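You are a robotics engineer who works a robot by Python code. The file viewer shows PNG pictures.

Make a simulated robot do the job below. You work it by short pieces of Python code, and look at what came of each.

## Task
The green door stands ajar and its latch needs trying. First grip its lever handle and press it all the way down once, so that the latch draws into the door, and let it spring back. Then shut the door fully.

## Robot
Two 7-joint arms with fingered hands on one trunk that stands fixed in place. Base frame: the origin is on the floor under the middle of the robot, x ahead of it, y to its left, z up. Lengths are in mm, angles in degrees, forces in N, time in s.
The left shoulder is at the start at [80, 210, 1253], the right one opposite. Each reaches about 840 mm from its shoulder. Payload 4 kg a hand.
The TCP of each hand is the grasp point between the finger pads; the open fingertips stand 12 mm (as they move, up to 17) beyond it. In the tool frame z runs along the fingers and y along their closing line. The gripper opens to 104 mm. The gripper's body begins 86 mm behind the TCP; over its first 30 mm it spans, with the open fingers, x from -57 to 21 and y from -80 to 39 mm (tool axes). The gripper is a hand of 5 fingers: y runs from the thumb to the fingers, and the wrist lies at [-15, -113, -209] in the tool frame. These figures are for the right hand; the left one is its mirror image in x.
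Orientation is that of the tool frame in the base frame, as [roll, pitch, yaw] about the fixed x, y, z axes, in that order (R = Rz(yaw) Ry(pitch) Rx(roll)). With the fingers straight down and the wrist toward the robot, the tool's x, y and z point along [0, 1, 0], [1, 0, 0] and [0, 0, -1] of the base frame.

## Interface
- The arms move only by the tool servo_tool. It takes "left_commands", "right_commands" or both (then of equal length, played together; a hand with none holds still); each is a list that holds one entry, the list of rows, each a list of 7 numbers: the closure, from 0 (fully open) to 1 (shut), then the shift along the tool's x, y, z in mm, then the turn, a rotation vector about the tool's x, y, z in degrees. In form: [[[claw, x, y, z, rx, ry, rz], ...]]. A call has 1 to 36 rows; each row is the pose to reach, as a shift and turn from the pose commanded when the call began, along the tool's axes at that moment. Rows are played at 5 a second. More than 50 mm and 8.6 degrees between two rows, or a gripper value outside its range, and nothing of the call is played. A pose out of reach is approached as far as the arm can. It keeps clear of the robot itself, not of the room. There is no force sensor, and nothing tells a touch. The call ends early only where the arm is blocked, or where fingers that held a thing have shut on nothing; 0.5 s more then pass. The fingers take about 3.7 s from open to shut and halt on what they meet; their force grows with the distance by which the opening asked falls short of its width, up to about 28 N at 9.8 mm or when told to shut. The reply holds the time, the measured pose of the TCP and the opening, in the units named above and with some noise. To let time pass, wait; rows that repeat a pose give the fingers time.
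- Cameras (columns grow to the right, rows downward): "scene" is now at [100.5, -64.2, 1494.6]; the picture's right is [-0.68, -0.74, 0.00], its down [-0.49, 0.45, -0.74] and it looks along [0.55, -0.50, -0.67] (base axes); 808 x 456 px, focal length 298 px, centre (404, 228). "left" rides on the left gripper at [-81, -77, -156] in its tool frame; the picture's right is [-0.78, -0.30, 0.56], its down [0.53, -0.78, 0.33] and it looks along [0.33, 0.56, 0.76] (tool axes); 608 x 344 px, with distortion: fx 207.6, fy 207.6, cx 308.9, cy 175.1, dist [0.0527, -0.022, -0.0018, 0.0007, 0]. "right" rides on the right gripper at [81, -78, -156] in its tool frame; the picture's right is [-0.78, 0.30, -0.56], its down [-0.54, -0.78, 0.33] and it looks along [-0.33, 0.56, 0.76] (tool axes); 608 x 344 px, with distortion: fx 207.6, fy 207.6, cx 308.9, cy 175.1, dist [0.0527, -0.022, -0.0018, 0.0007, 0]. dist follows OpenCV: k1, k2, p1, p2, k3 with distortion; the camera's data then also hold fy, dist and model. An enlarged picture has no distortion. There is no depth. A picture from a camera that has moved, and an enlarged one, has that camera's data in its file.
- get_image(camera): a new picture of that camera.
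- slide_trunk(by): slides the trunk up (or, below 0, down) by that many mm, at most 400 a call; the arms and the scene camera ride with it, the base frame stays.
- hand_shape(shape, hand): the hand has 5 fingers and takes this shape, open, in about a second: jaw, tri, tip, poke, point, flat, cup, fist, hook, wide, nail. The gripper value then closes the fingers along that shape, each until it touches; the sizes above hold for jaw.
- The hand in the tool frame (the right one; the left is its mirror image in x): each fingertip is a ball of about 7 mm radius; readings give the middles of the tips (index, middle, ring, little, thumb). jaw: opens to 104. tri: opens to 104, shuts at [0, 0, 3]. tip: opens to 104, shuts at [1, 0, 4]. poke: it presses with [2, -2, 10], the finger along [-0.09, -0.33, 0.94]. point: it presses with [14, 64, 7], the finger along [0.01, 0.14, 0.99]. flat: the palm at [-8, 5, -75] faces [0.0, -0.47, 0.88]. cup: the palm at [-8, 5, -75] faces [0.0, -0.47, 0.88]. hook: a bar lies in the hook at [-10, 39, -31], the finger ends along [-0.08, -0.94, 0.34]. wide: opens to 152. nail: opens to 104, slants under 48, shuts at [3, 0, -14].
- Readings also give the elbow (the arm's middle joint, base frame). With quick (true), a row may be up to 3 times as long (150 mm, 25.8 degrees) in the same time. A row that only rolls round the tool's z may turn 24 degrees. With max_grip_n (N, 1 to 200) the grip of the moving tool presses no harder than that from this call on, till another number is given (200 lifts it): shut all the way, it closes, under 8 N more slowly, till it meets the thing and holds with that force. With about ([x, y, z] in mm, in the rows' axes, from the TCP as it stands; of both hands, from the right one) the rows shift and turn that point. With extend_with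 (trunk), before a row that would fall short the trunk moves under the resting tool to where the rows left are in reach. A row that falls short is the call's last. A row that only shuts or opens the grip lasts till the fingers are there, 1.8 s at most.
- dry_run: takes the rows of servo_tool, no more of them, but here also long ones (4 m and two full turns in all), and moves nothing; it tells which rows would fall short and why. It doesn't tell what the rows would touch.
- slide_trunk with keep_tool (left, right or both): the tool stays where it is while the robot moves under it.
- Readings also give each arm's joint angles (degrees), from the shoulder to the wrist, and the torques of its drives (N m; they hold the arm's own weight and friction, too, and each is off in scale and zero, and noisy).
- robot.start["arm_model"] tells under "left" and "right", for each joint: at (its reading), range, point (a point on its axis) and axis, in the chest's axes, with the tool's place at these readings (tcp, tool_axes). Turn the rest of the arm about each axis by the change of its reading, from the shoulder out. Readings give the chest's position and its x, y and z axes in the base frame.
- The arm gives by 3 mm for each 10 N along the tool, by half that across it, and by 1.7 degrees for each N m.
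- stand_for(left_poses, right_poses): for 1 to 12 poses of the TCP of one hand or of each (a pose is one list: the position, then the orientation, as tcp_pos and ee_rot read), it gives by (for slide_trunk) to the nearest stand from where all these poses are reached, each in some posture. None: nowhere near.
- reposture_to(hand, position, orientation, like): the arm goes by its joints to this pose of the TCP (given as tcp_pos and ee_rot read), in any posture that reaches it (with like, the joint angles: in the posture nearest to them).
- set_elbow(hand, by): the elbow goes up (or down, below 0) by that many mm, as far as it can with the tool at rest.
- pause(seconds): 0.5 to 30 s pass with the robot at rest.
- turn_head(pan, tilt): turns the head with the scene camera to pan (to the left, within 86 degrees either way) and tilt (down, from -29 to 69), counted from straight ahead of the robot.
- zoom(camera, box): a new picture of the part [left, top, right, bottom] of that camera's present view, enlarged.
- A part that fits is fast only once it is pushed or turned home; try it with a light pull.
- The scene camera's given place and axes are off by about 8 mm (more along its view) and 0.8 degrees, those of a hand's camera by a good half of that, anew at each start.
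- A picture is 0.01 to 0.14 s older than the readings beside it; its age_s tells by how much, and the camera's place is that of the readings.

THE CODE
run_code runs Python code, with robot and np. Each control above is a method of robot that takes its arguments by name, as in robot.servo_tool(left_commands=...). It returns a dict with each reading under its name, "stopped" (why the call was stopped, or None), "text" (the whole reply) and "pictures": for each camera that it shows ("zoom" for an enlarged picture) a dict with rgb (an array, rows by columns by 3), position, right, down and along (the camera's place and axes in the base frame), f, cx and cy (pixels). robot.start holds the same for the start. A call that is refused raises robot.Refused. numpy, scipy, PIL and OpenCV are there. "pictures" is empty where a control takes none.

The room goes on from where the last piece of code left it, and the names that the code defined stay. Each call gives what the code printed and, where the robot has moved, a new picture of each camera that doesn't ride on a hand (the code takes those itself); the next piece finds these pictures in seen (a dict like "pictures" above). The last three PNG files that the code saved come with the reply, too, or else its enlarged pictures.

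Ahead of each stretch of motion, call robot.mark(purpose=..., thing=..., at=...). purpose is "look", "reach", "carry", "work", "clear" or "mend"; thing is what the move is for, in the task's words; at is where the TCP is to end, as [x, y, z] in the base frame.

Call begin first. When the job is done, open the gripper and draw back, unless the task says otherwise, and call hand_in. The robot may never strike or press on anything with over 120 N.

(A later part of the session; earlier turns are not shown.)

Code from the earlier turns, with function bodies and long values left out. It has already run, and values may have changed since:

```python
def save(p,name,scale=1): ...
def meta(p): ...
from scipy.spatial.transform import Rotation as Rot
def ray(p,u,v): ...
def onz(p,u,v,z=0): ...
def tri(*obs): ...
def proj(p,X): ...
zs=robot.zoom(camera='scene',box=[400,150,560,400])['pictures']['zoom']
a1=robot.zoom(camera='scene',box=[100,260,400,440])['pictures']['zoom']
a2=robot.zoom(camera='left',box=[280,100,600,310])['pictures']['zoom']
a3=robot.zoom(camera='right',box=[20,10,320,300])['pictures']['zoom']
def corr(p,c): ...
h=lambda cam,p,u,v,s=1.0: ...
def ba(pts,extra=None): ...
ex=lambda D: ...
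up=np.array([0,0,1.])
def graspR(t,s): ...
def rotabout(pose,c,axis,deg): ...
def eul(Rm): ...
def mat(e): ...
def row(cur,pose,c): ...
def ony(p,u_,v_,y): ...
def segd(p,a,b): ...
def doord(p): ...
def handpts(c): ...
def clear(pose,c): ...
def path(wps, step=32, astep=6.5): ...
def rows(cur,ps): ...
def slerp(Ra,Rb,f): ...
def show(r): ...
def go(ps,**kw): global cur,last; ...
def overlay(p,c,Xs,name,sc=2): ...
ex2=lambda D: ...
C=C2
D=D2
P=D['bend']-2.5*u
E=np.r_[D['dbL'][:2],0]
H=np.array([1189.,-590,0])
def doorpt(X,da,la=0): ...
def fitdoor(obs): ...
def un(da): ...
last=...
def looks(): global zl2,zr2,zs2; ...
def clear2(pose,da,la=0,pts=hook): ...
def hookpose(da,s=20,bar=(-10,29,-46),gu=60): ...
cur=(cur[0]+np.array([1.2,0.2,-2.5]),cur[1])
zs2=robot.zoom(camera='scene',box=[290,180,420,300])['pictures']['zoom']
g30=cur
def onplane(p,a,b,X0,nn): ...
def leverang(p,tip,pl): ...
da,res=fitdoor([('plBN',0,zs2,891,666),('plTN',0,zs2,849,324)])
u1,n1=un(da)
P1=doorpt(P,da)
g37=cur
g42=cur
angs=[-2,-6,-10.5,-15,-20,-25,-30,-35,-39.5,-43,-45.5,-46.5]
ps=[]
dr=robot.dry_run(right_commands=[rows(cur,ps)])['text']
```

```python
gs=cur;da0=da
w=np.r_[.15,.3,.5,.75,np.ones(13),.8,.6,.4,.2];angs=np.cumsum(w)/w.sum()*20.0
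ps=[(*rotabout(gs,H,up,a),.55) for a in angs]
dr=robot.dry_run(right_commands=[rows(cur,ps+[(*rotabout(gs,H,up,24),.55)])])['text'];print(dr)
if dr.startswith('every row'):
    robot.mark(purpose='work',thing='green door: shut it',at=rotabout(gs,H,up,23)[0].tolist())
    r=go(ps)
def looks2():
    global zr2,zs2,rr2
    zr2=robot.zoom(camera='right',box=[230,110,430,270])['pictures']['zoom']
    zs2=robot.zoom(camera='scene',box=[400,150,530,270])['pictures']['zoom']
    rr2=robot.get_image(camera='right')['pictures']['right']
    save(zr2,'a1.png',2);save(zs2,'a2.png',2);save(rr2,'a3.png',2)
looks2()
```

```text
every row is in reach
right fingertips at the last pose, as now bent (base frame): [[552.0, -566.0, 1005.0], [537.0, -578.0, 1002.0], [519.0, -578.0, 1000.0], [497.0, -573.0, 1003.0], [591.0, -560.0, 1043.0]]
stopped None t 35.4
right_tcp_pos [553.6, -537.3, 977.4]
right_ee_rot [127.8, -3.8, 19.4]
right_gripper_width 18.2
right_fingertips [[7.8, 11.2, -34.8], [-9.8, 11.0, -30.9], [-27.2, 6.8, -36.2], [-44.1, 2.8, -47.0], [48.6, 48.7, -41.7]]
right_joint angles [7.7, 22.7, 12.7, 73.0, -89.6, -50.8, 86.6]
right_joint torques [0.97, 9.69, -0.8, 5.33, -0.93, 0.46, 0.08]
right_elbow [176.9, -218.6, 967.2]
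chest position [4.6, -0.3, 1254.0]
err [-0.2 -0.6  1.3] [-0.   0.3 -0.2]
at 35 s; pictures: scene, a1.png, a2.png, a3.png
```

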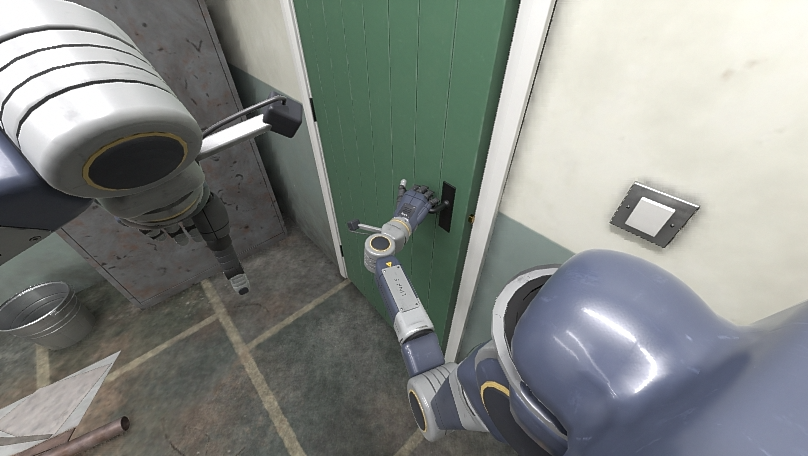

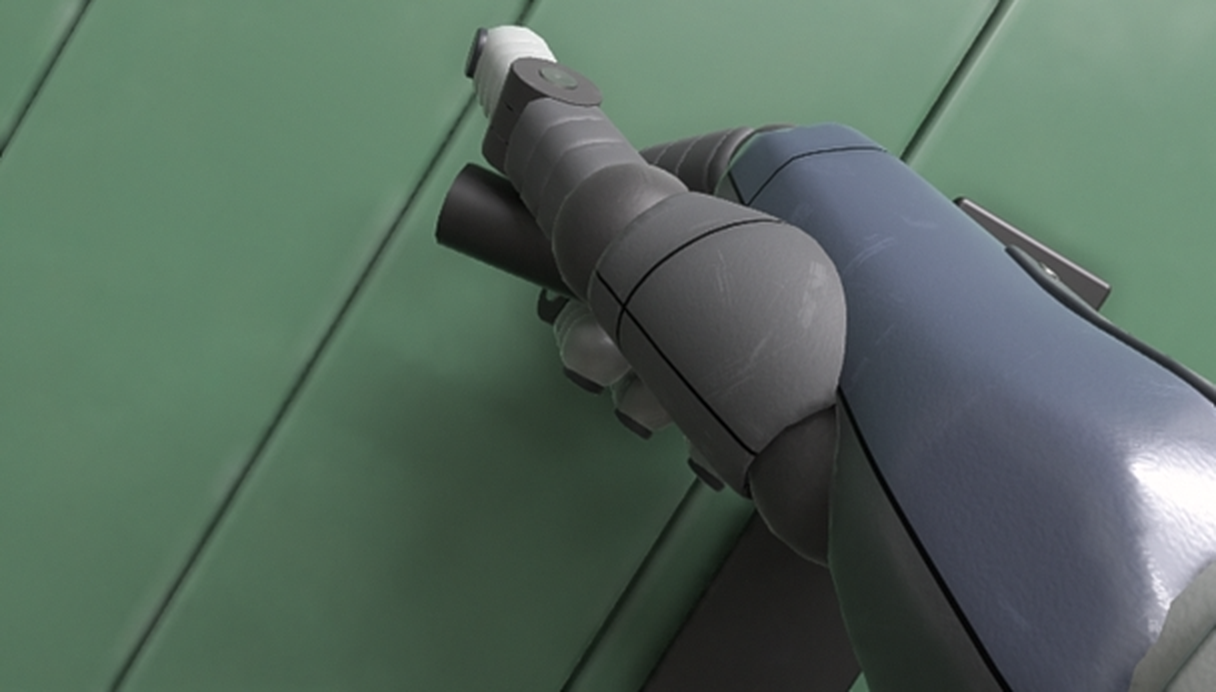

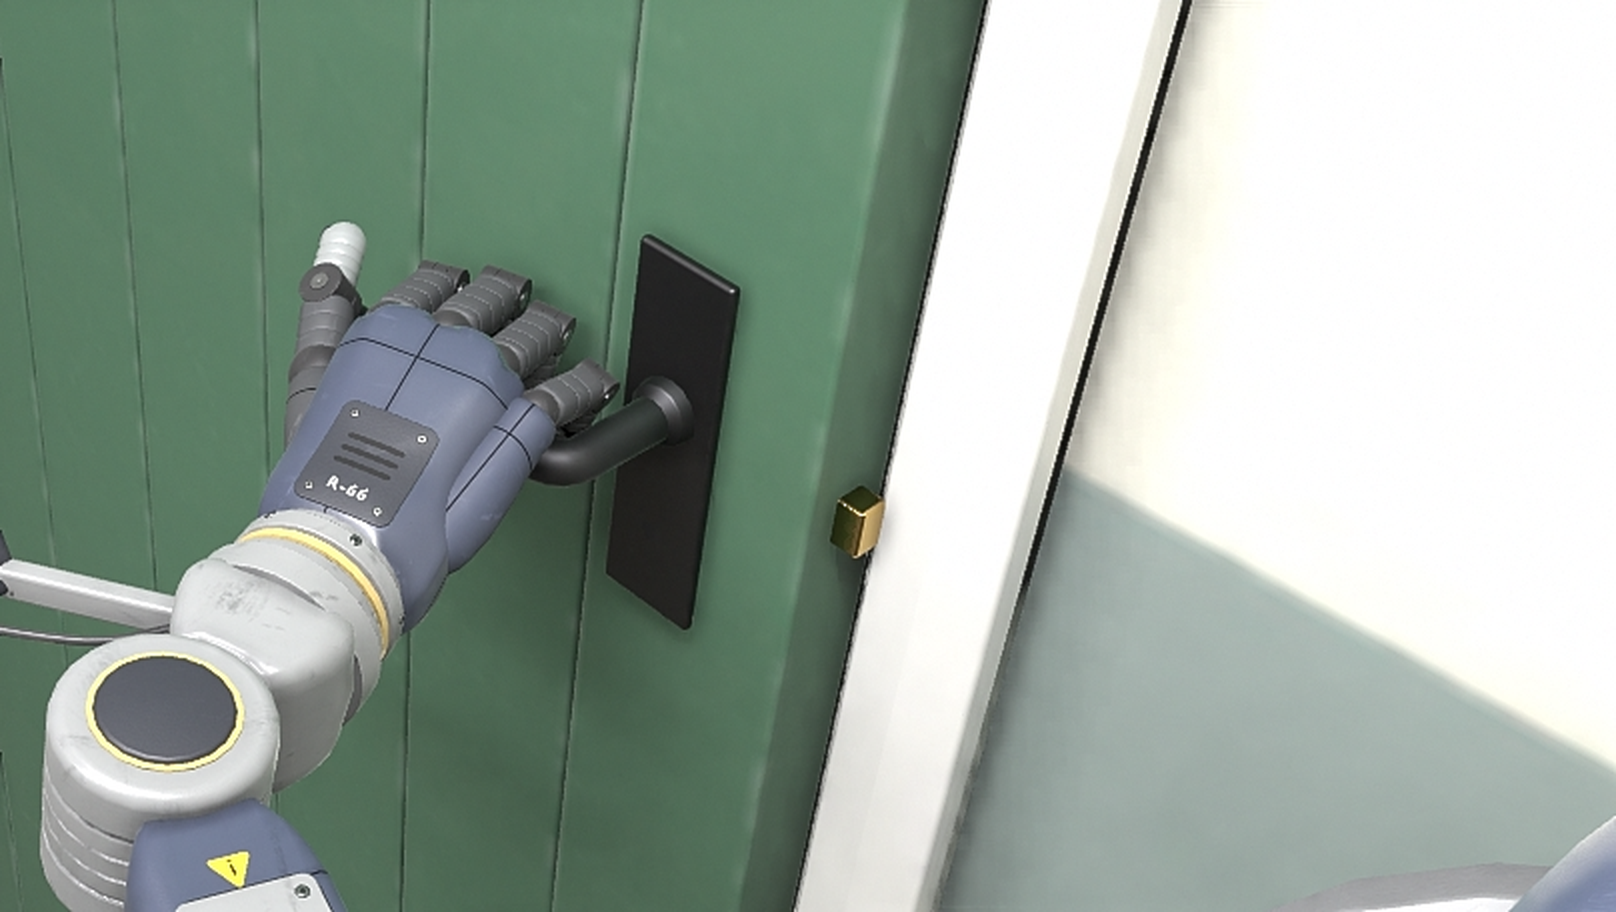

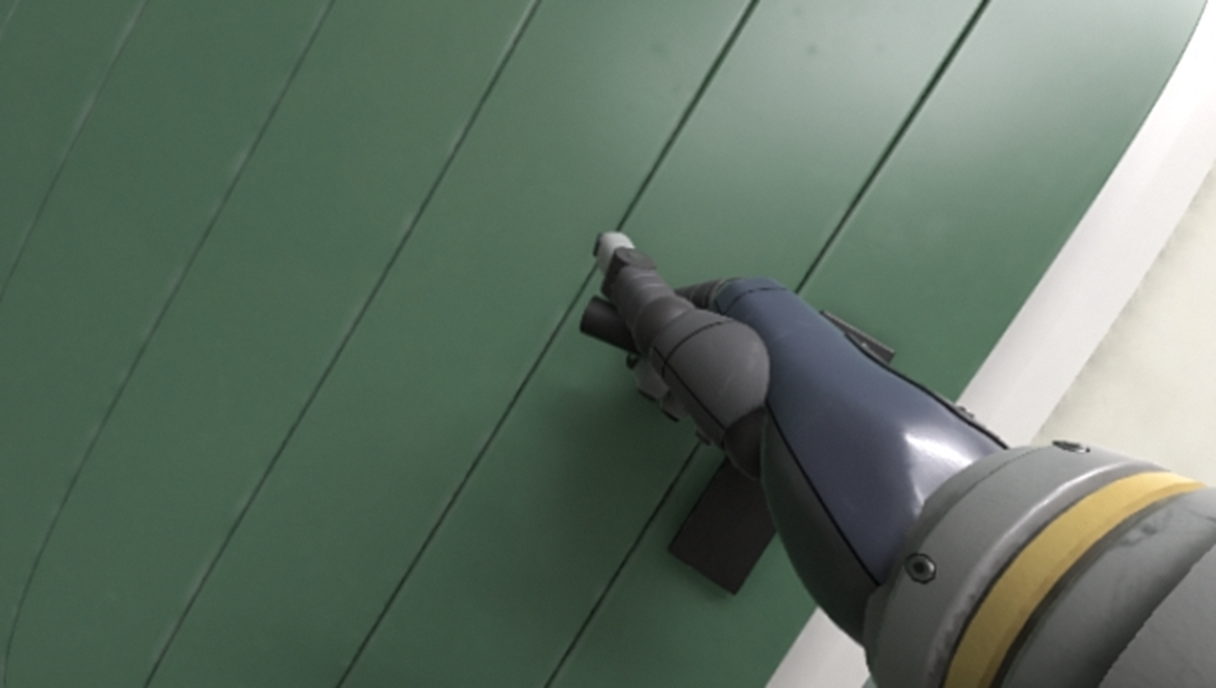

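```python
da,res=fitdoor([('latch',0,zs2,870,528),('plBN',0,zs2,688,627),('plTN',0,zs2,735,292)]);print(da,res,doorpt(E,da))
ps=[(*rotabout(gs,H,up,a),.55) for a in (20.3,20.7,21.1,21.45,21.7)]
robot.mark(purpose='work',thing='green door: shut it',at=rotabout(gs,H,up,23.2)[0].tolist())
r=go(ps);looks2()
```

```text
22.410780295410504 [ 0.8  0.1 -0.6 -0.9 -0.7 -0.1] [ 414.4 -563.6    0. ]
stopped None t 36.7
right_tcp_pos [552.5, -554.5, 976.7]
right_ee_rot [127.6, -3.5, 21.3]
right_gripper_width 18.2
right_fingertips [[7.8, 11.2, -34.8], [-9.8, 11.0, -30.9], [-27.2, 6.8, -36.2], [-44.1, 2.8, -47.0], [48.6, 48.7, -41.7]]
right_joint angles [10.6, 22.7, 13.2, 72.9, -89.4, -45.8, 86.1]
right_joint torques [1.68, 9.08, 0.08, 4.34, -0.46, 0.14, 0.09]
right_elbow [175.4, -222.4, 970.9]
chest position [3.3, 1.4, 1253.3]
err [0.  1.1 0.6] [-0.3  0.5  0. ]
at 37 s; pictures: scene, a1.png, a2.png, a3.png
```

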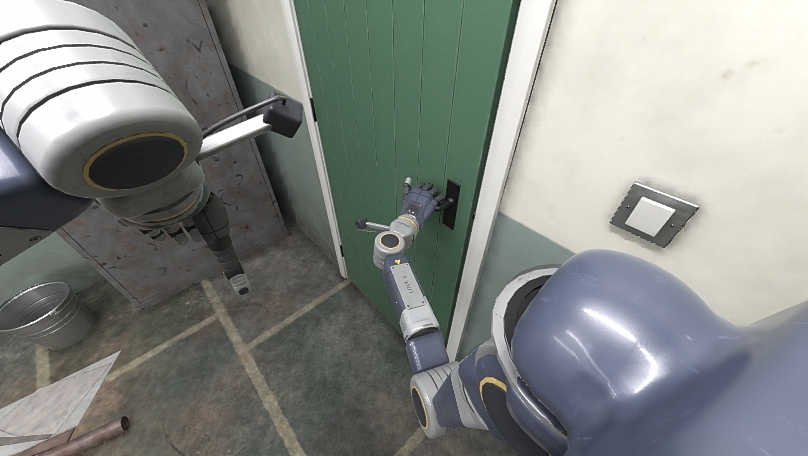

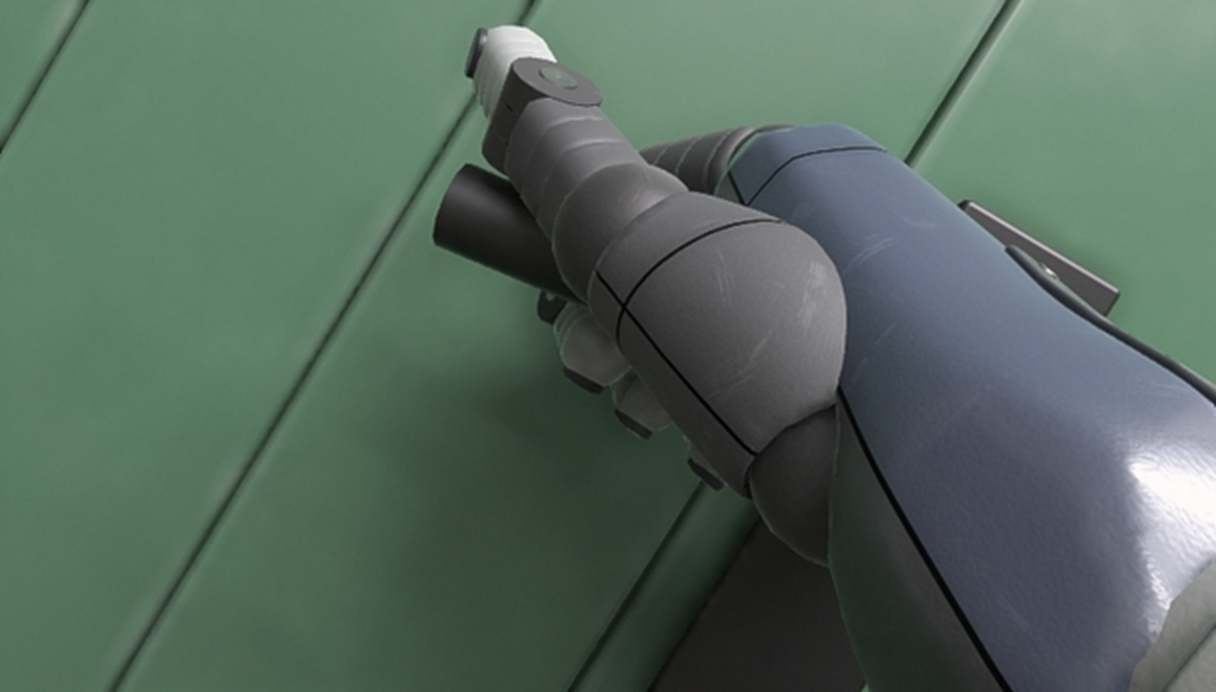

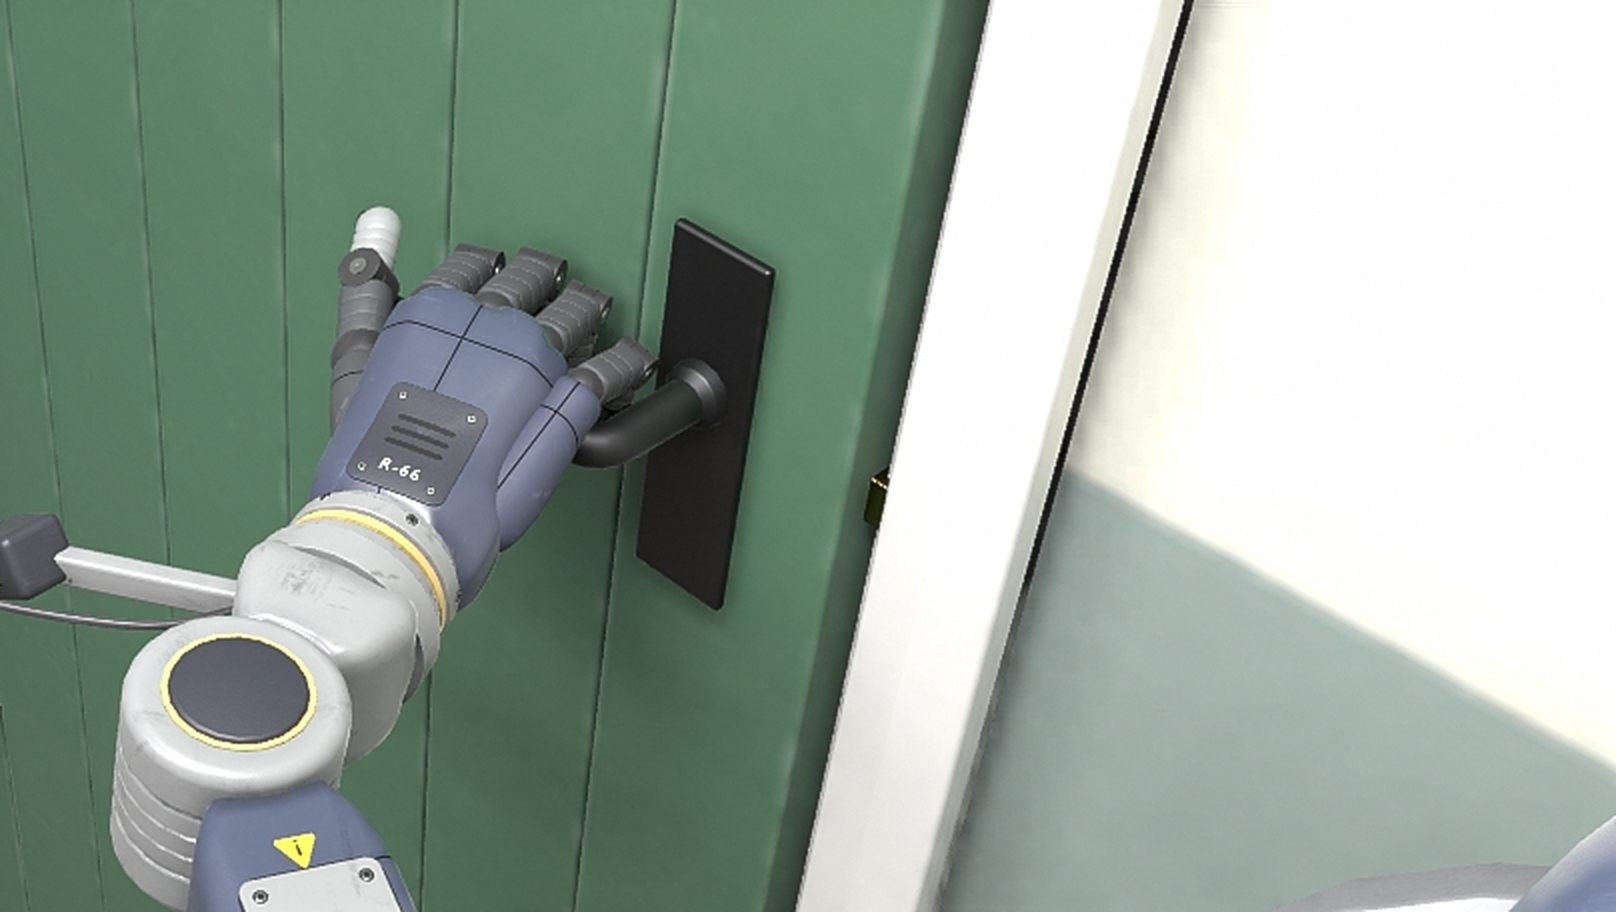

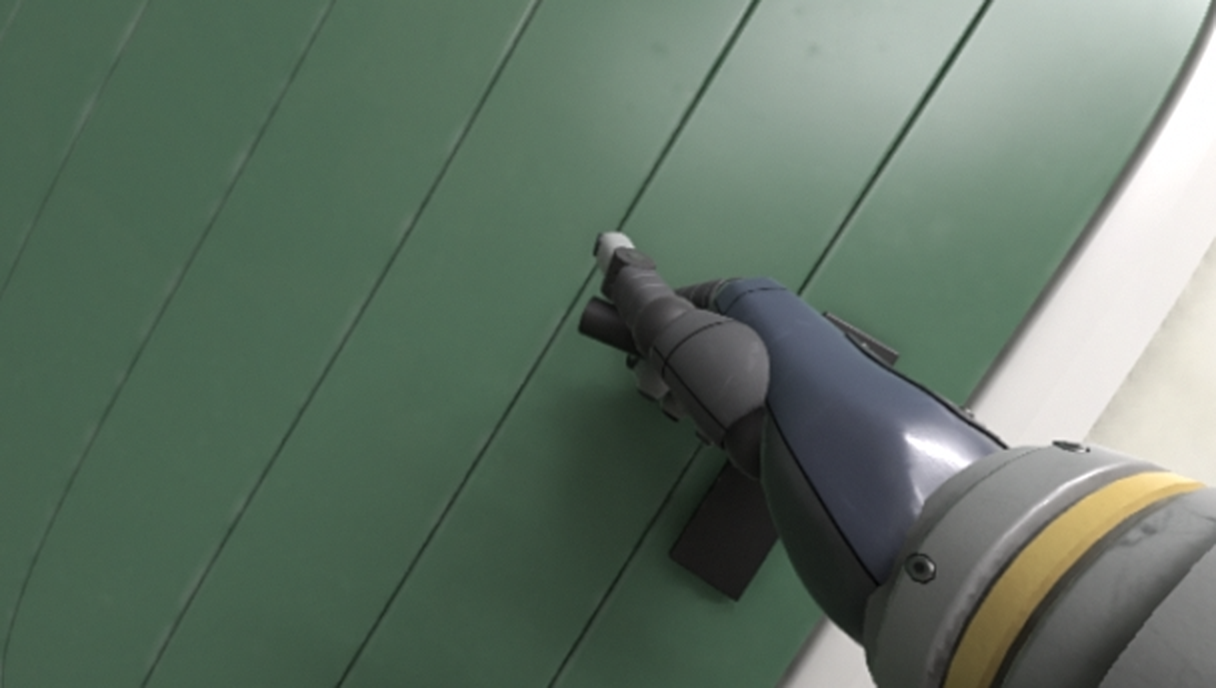

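```python
da,res=fitdoor([('plBN',0,zs2,719,607),('plTN',0,zs2,770,273)]);print(da,res,doorpt(E,da))
ps=[(*rotabout(gs,H,up,a),.55) for a in (21.95,22.25,22.55,22.8,23.0)]
robot.mark(purpose='work',thing='green door: shut it',at=ps[-1][0].tolist())
r=go(ps);looks2()
```

```text
23.6698128566088 [-0.1 -0.6 -0.1  0.3] [ 414.  -580.7    0. ]
stopped None t 38.2
right_tcp_pos [552.1, -563.0, 980.2]
right_ee_rot [127.0, -3.2, 22.0]
right_gripper_width 18.1
right_fingertips [[7.8, 11.2, -34.8], [-9.8, 11.0, -30.9], [-26.9, 6.4, -34.8], [-44.1, 2.8, -47.0], [48.6, 48.7, -41.7]]
right_joint angles [12.1, 23.0, 13.3, 72.5, -89.8, -43.5, 86.0]
right_joint torques [6.4, 9.76, 2.98, 4.17, -0.33, -0.25, 0.21]
right_elbow [178.9, -224.6, 970.6]
chest position [2.4, 3.0, 1253.1]
err [0.2 7.  4.1] [-1.   0.5 -0.6]
at 38 s; pictures: scene, a1.png, a2.png, a3.png
```

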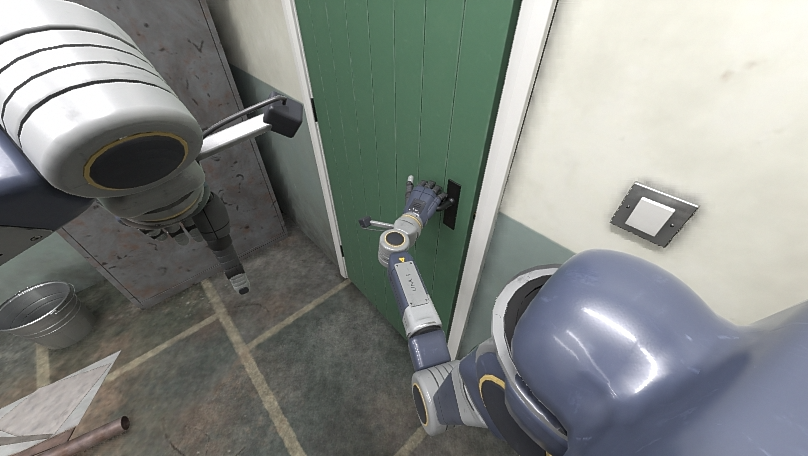

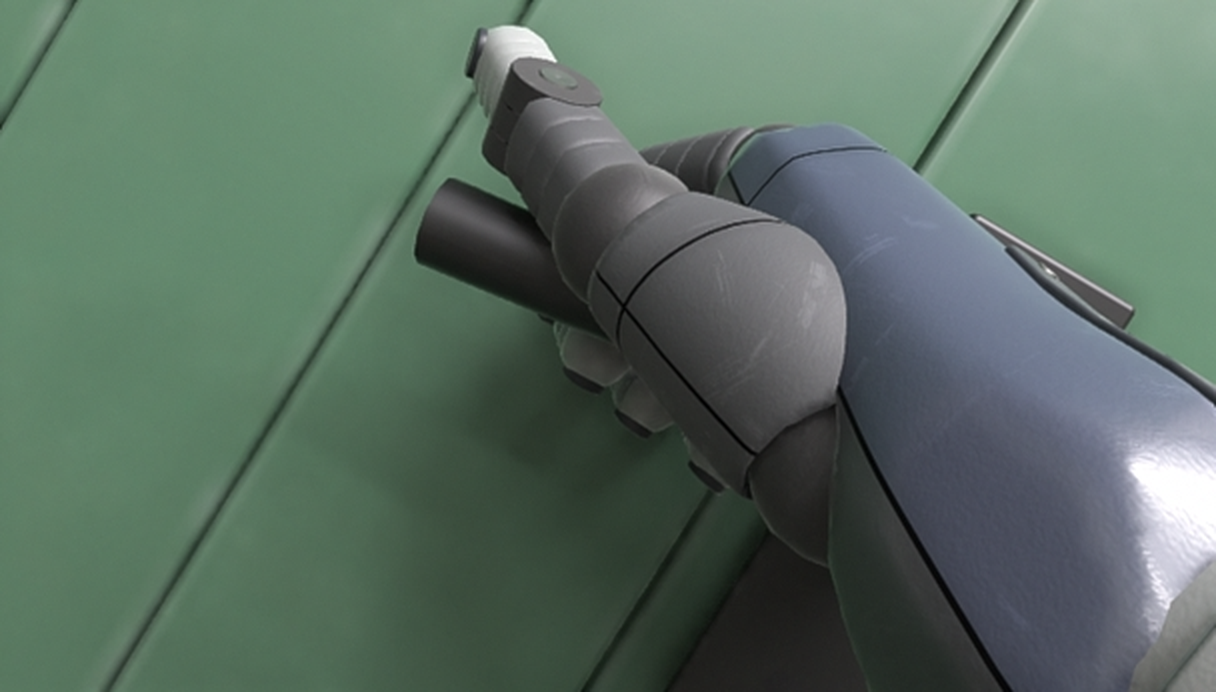

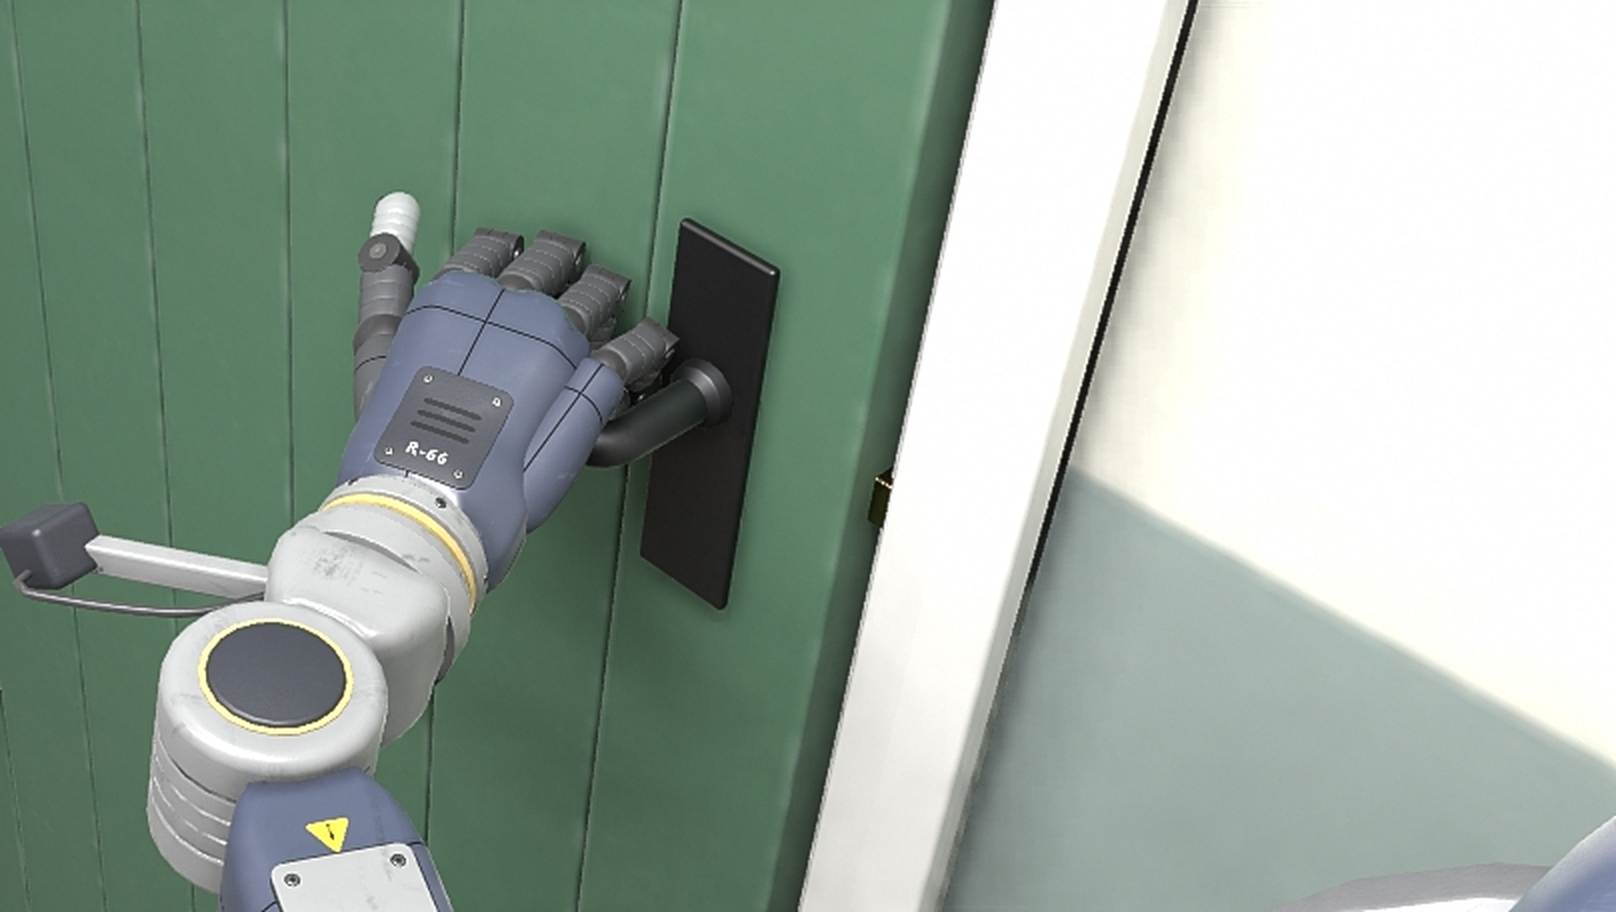

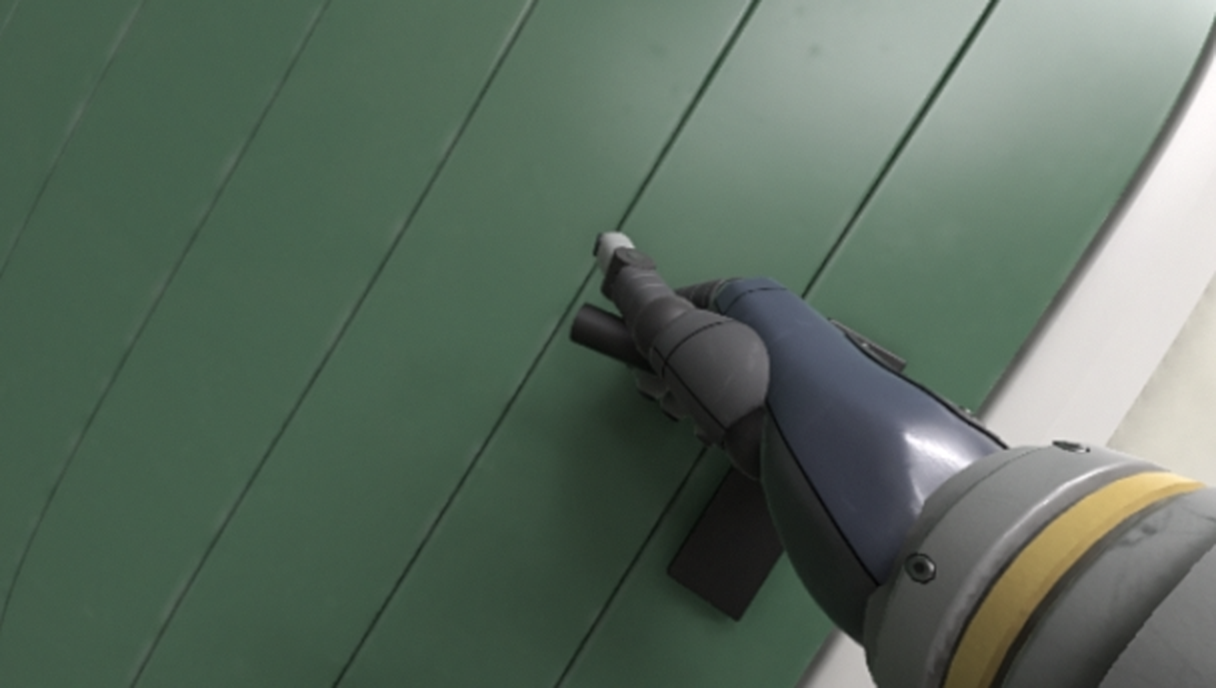

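```python
da,res=fitdoor([('plBN',0,zs2,723,607),('plTN',0,zs2,774,272)]);print(da,res,doorpt(E,da))
print('sill front',[onz(corr(a3,C[2]),a/2,b/2) for a,b in [(733,598),(785,498),(838,402)]])
print('sill front L',[onz(corr(a2,C[1]),a/2,b/2) for a,b in [(968,355),(880,270),(810,205)]])
print('sill front S',[onz(corr(a1,C[0]),a/2,b/2) for a,b in [(1452,238),(1610,392)]])
print('sill back',[onz(corr(a3,C[2]),a/2,b/2) for a,b in [(782,595),(878,380)]])
b1=robot.zoom(camera='scene',box=[445,195,505,235])['pictures']['zoom']
b2=robot.zoom(camera='scene',box=[280,220,480,380])['pictures']['zoom']
b3=robot.zoom(camera='left',box=[380,0,608,260])['pictures']['zoom']
save(b1,'a1.png',2);save(b2,'a2.png',2);save(b3,'a3.png',2)
```

```text
23.699294131486276 [-0.3 -0.9  0.1  0.7] [ 414.  -581.1    0. ]
sill front [array([ 414.1, -599.4,    0. ]), array([ 684.9, -598.7,    0. ]), array([1023.2, -606.4,    0. ])]
sill front L [array([ 412.1, -602.1,    0. ]), array([ 557.5, -605.6,    0. ]), array([ 688. , -606.2,    0. ])]
sill front S [array([ 905.2, -601.4,    0. ]), array([ 649.4, -607. ,    0. ])]
sill back [array([ 463.7, -707.6,    0. ]), array([1173.8, -691.9,    0. ])]
at 38 s; pictures: a1.png, a2.png, a3.png
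```

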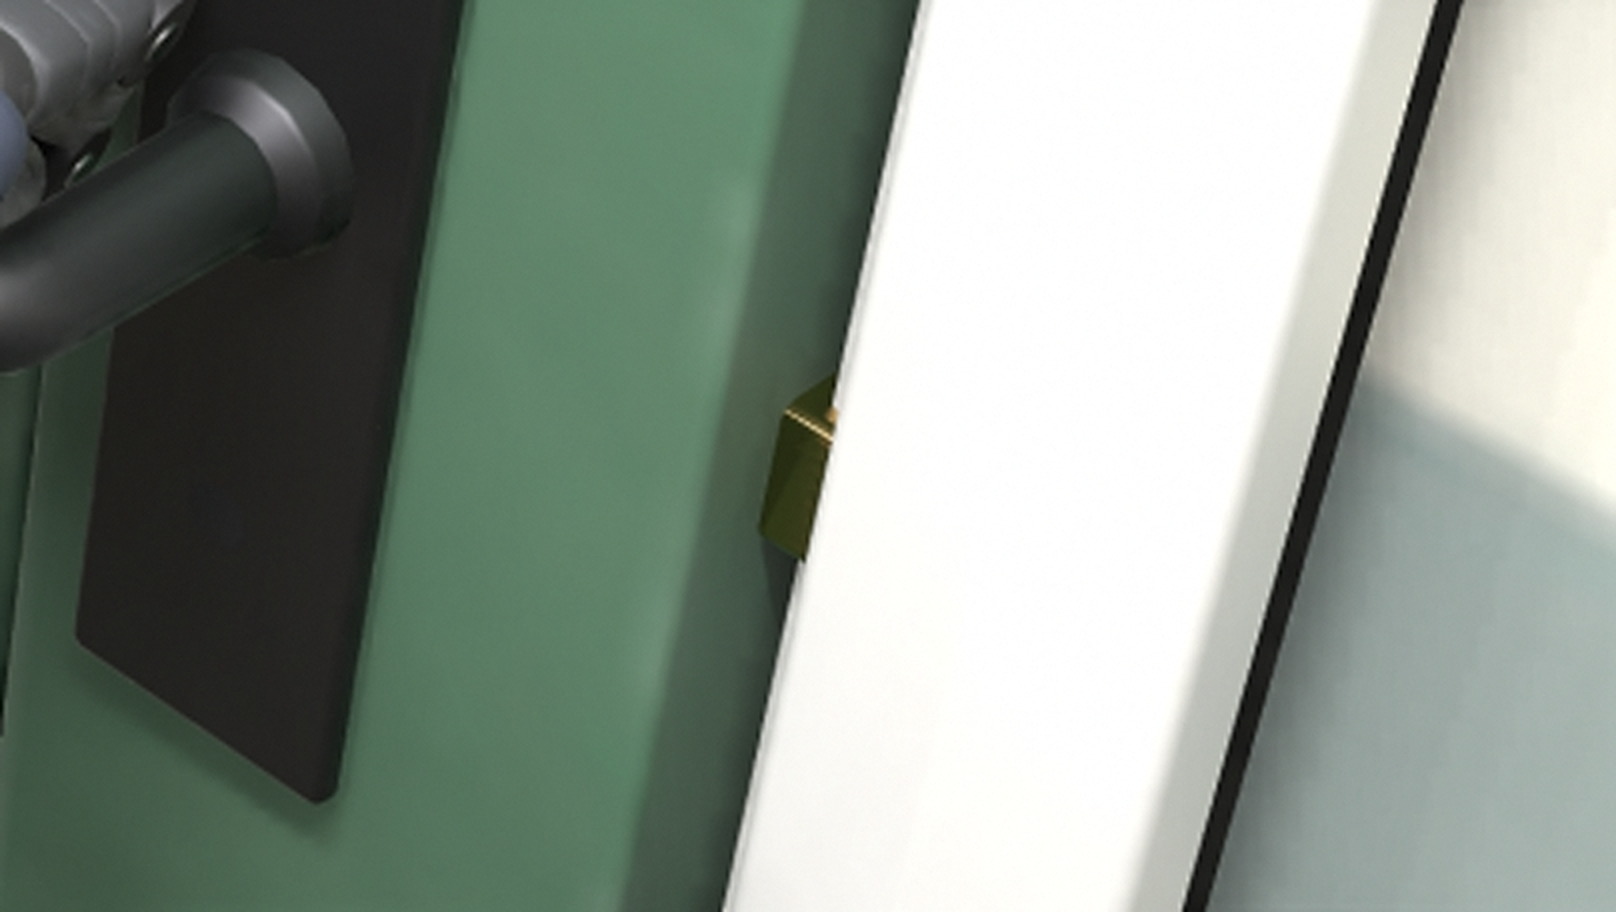

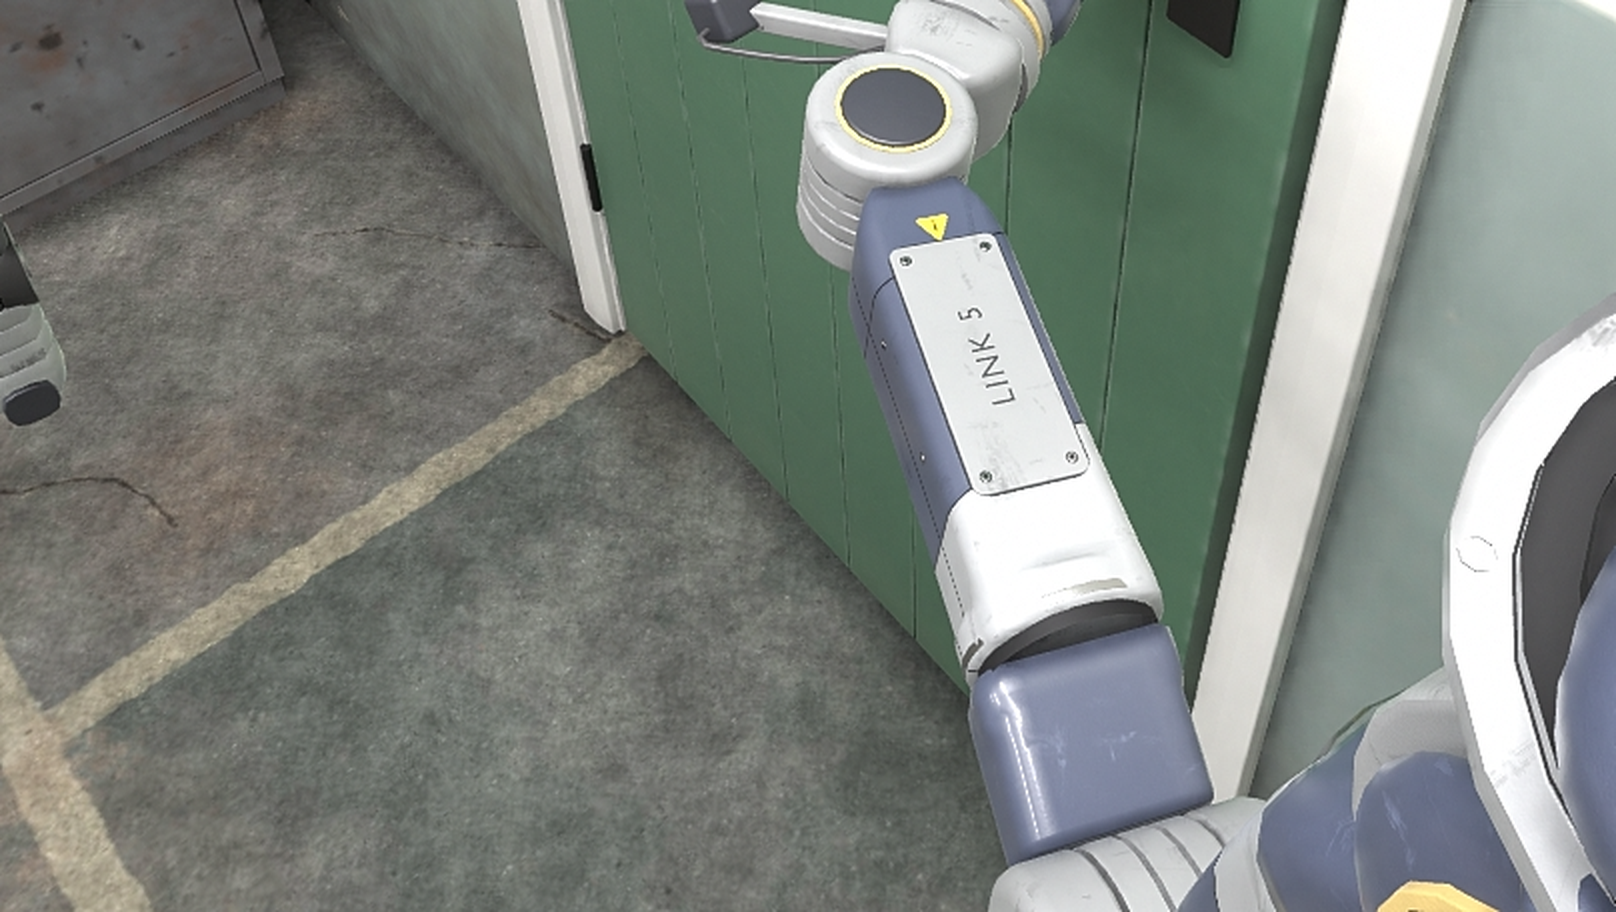

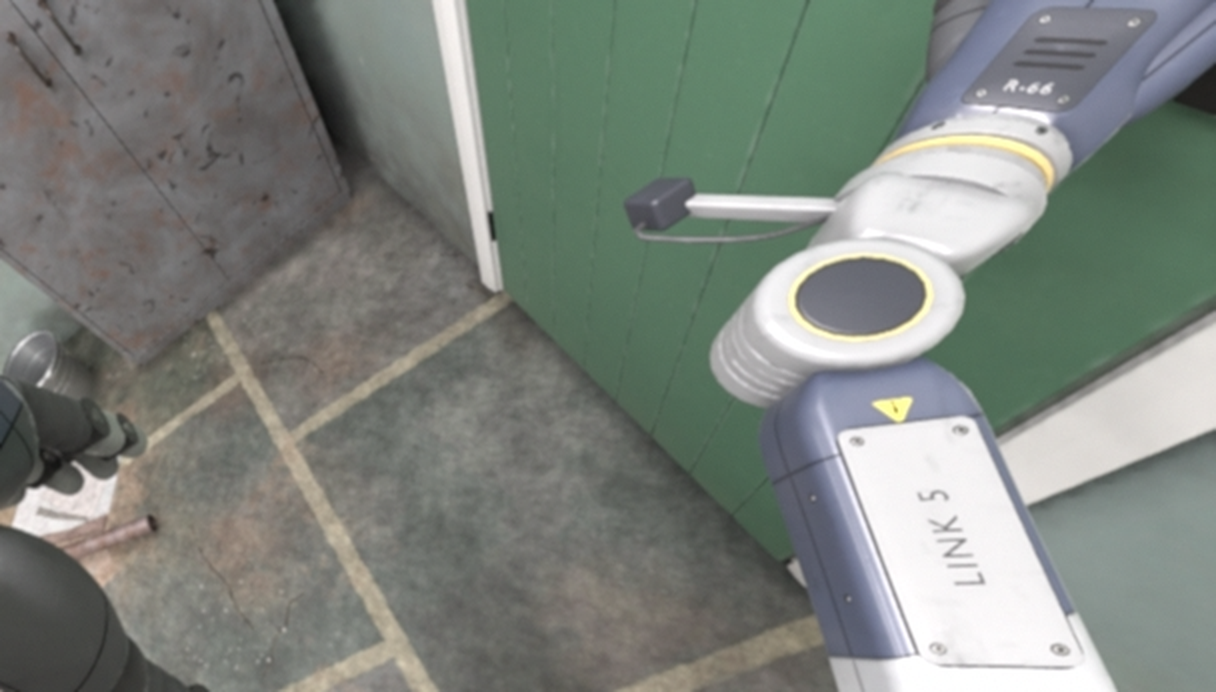

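```python
print('bottom S',[onz(corr(b2,C[0]),a/2,b/2,8) for a,b in [(626,329),(730,437),(848,563),(966,692)]])
print('bottom L',[onz(corr(b3,C[1]),a/2,b/2,8) for a,b in [(505,292),(653,436),(785,561)]])
print('casing S',[onz(corr(b2,C[0]),a/2,b/2,0) for a,b in [(587,311),(611,334)]])
print('casing L',[onz(corr(b3,C[1]),a/2,b/2,0) for a,b in [(482,281),(494,293),(786,567)]])
print('wall S',[onz(corr(b2,C[0]),a/2,b/2,0) for a,b in [(450,153),(580,285)]])
AM=robot.start['arm_model']['right']
def jac(r,X):
    q=np.array(r['right_joint angles'])-AM['at'];Rc=np.eye(3);t=np.zeros(3);J=[]
    CA=np.array(r['chest axes']).T;cp=np.array(r['chest position'])
    for p,a,qi in zip(AM['point'],AM['axis'],q):
        p=np.array(p);a=np.array(a)
        J.append(np.cross(CA@Rc@a,X-(cp+CA@(Rc@p+t))))
        Q=Rot.from_rotvec(a*np.radians(qi)).as_matrix();t=t+Rc@(p-Q@p);Rc=Rc@Q
    return np.array(J)/1000
tqfree=np.array([0.97,9.69,-0.8,5.33,-0.93,0.46,0.08])
def force(r):
    X=np.array(r['right_tcp_pos'])+mat(r['right_ee_rot'])@np.array([-15,30,-45.])
    return np.linalg.lstsq(jac(r,X),np.array(r['right_joint torques'])-tqfree,rcond=None)[0]
print('force',force(last))
print(proj(corr(rr2,C[2]),doorpt(D['latch'],da)))
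b4=robot.zoom(camera='right',box=[380,120,600,344])['pictures']['zoom'];save(b4,'a1.png',2)
save(zs,'a2.png',2)
```

```text
bottom S [array([1188.8, -596.9,    8. ]), array([1000.1, -595.8,    8. ]), array([ 806.9, -592.2,    8. ]), array([ 633.6, -587.1,    8. ])]
bottom L [array([1181.7, -595.9,    8. ]), array([ 701.8, -586.6,    8. ]), array([ 410.4, -584.7,    8. ])]
casing S [array([1244.7, -582.2,    0. ]), array([1200. , -583.7,    0. ])]
casing L [array([1253.1, -581.2,    0. ]), array([1202.1, -580.1,    0. ]), array([ 401.9, -581.6,    0. ])]
wall S [array([1561.6, -596.1,   -0. ]), array([1281.2, -597.3,    0. ])]
force [  2.8 -14.   -2.3]
[444.  270.8]
at 38 s; pictures: a1.png, a2.png
```

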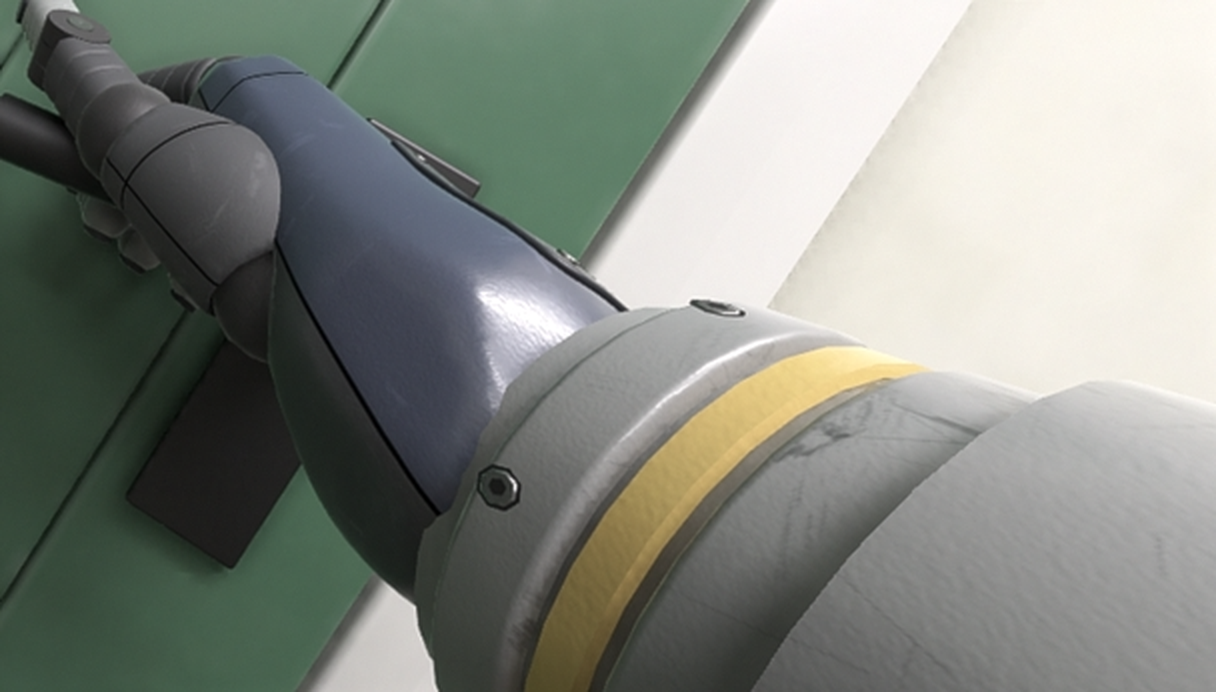

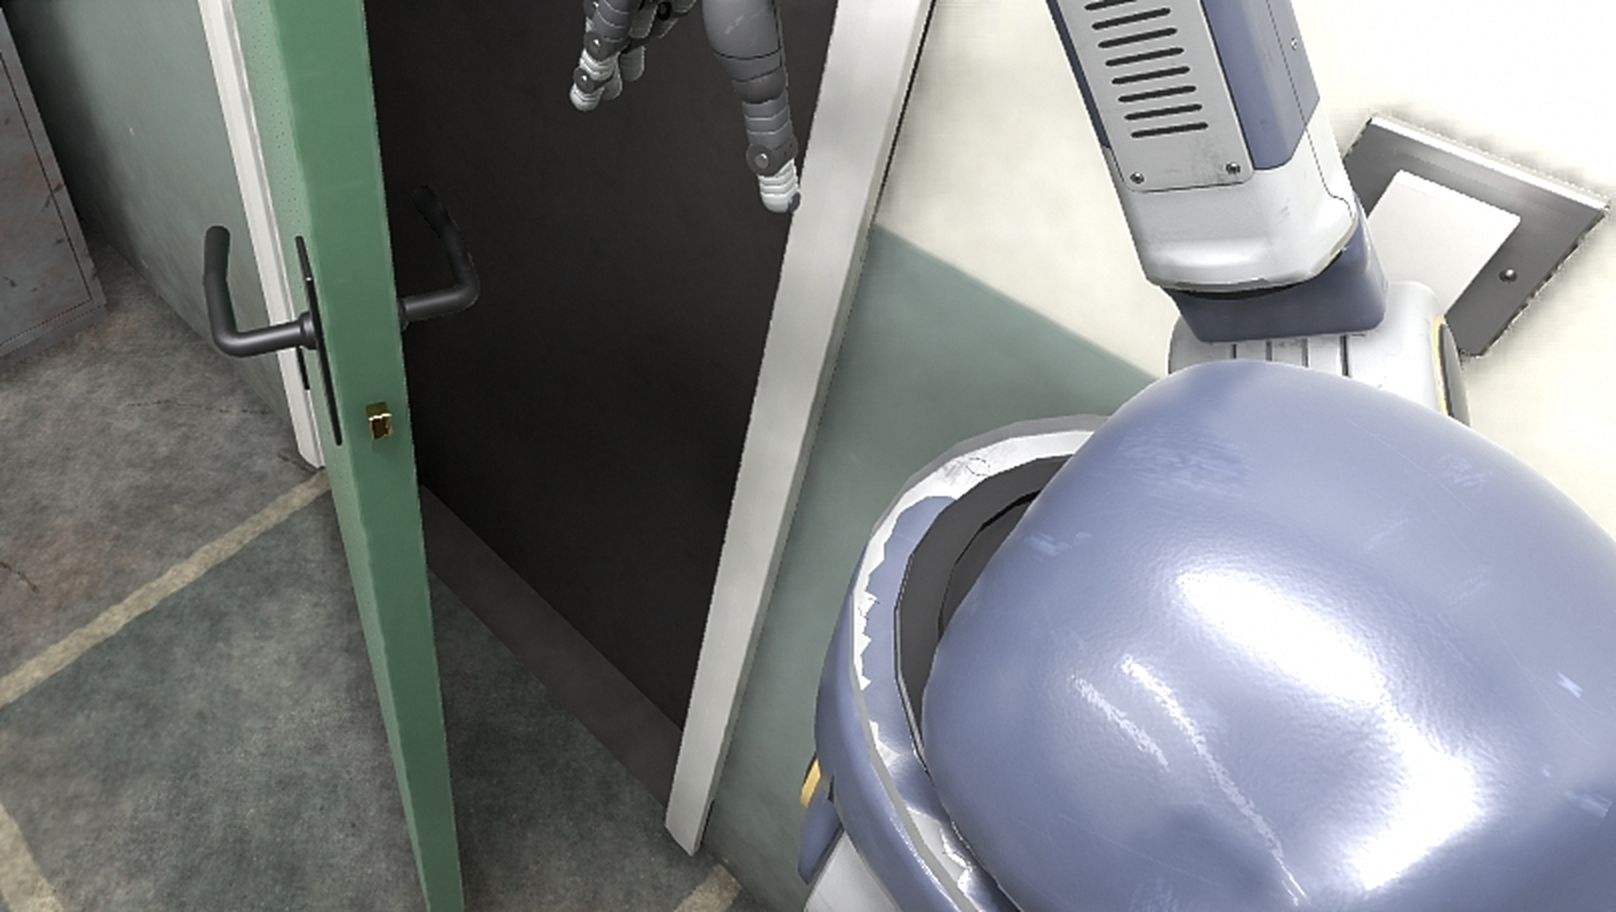

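```python
ps=[(*rotabout(gs,H,up,a),.55) for a in (23.2,23.4,23.6,23.8)]
robot.mark(purpose='work',thing='green door: press it home',at=ps[-1][0].tolist())
r=go(ps);print('force',force(last));looks2()
```

```text
stopped None t 39.4
right_tcp_pos [553.0, -566.3, 982.2]
right_ee_rot [126.0, -3.2, 22.2]
right_gripper_width 18.2
right_fingertips [[7.8, 11.2, -34.8], [-9.8, 11.0, -30.9], [-26.9, 6.4, -34.8], [-44.1, 2.8, -47.0], [48.6, 48.7, -41.7]]
right_joint angles [13.1, 23.0, 13.0, 71.8, -91.4, -42.4, 87.9]
right_joint torques [9.36, 11.78, 5.31, 4.5, -0.37, -0.61, 0.12]
right_elbow [177.8, -224.6, 971.5]
chest position [2.4, 4.1, 1253.5]
err [ 1.3 12.6  6.1] [-1.9  0.1 -1.3]
force [  5.9 -23.5  -0.8]
at 39 s; pictures: scene, a1.png, a2.png, a3.png
```

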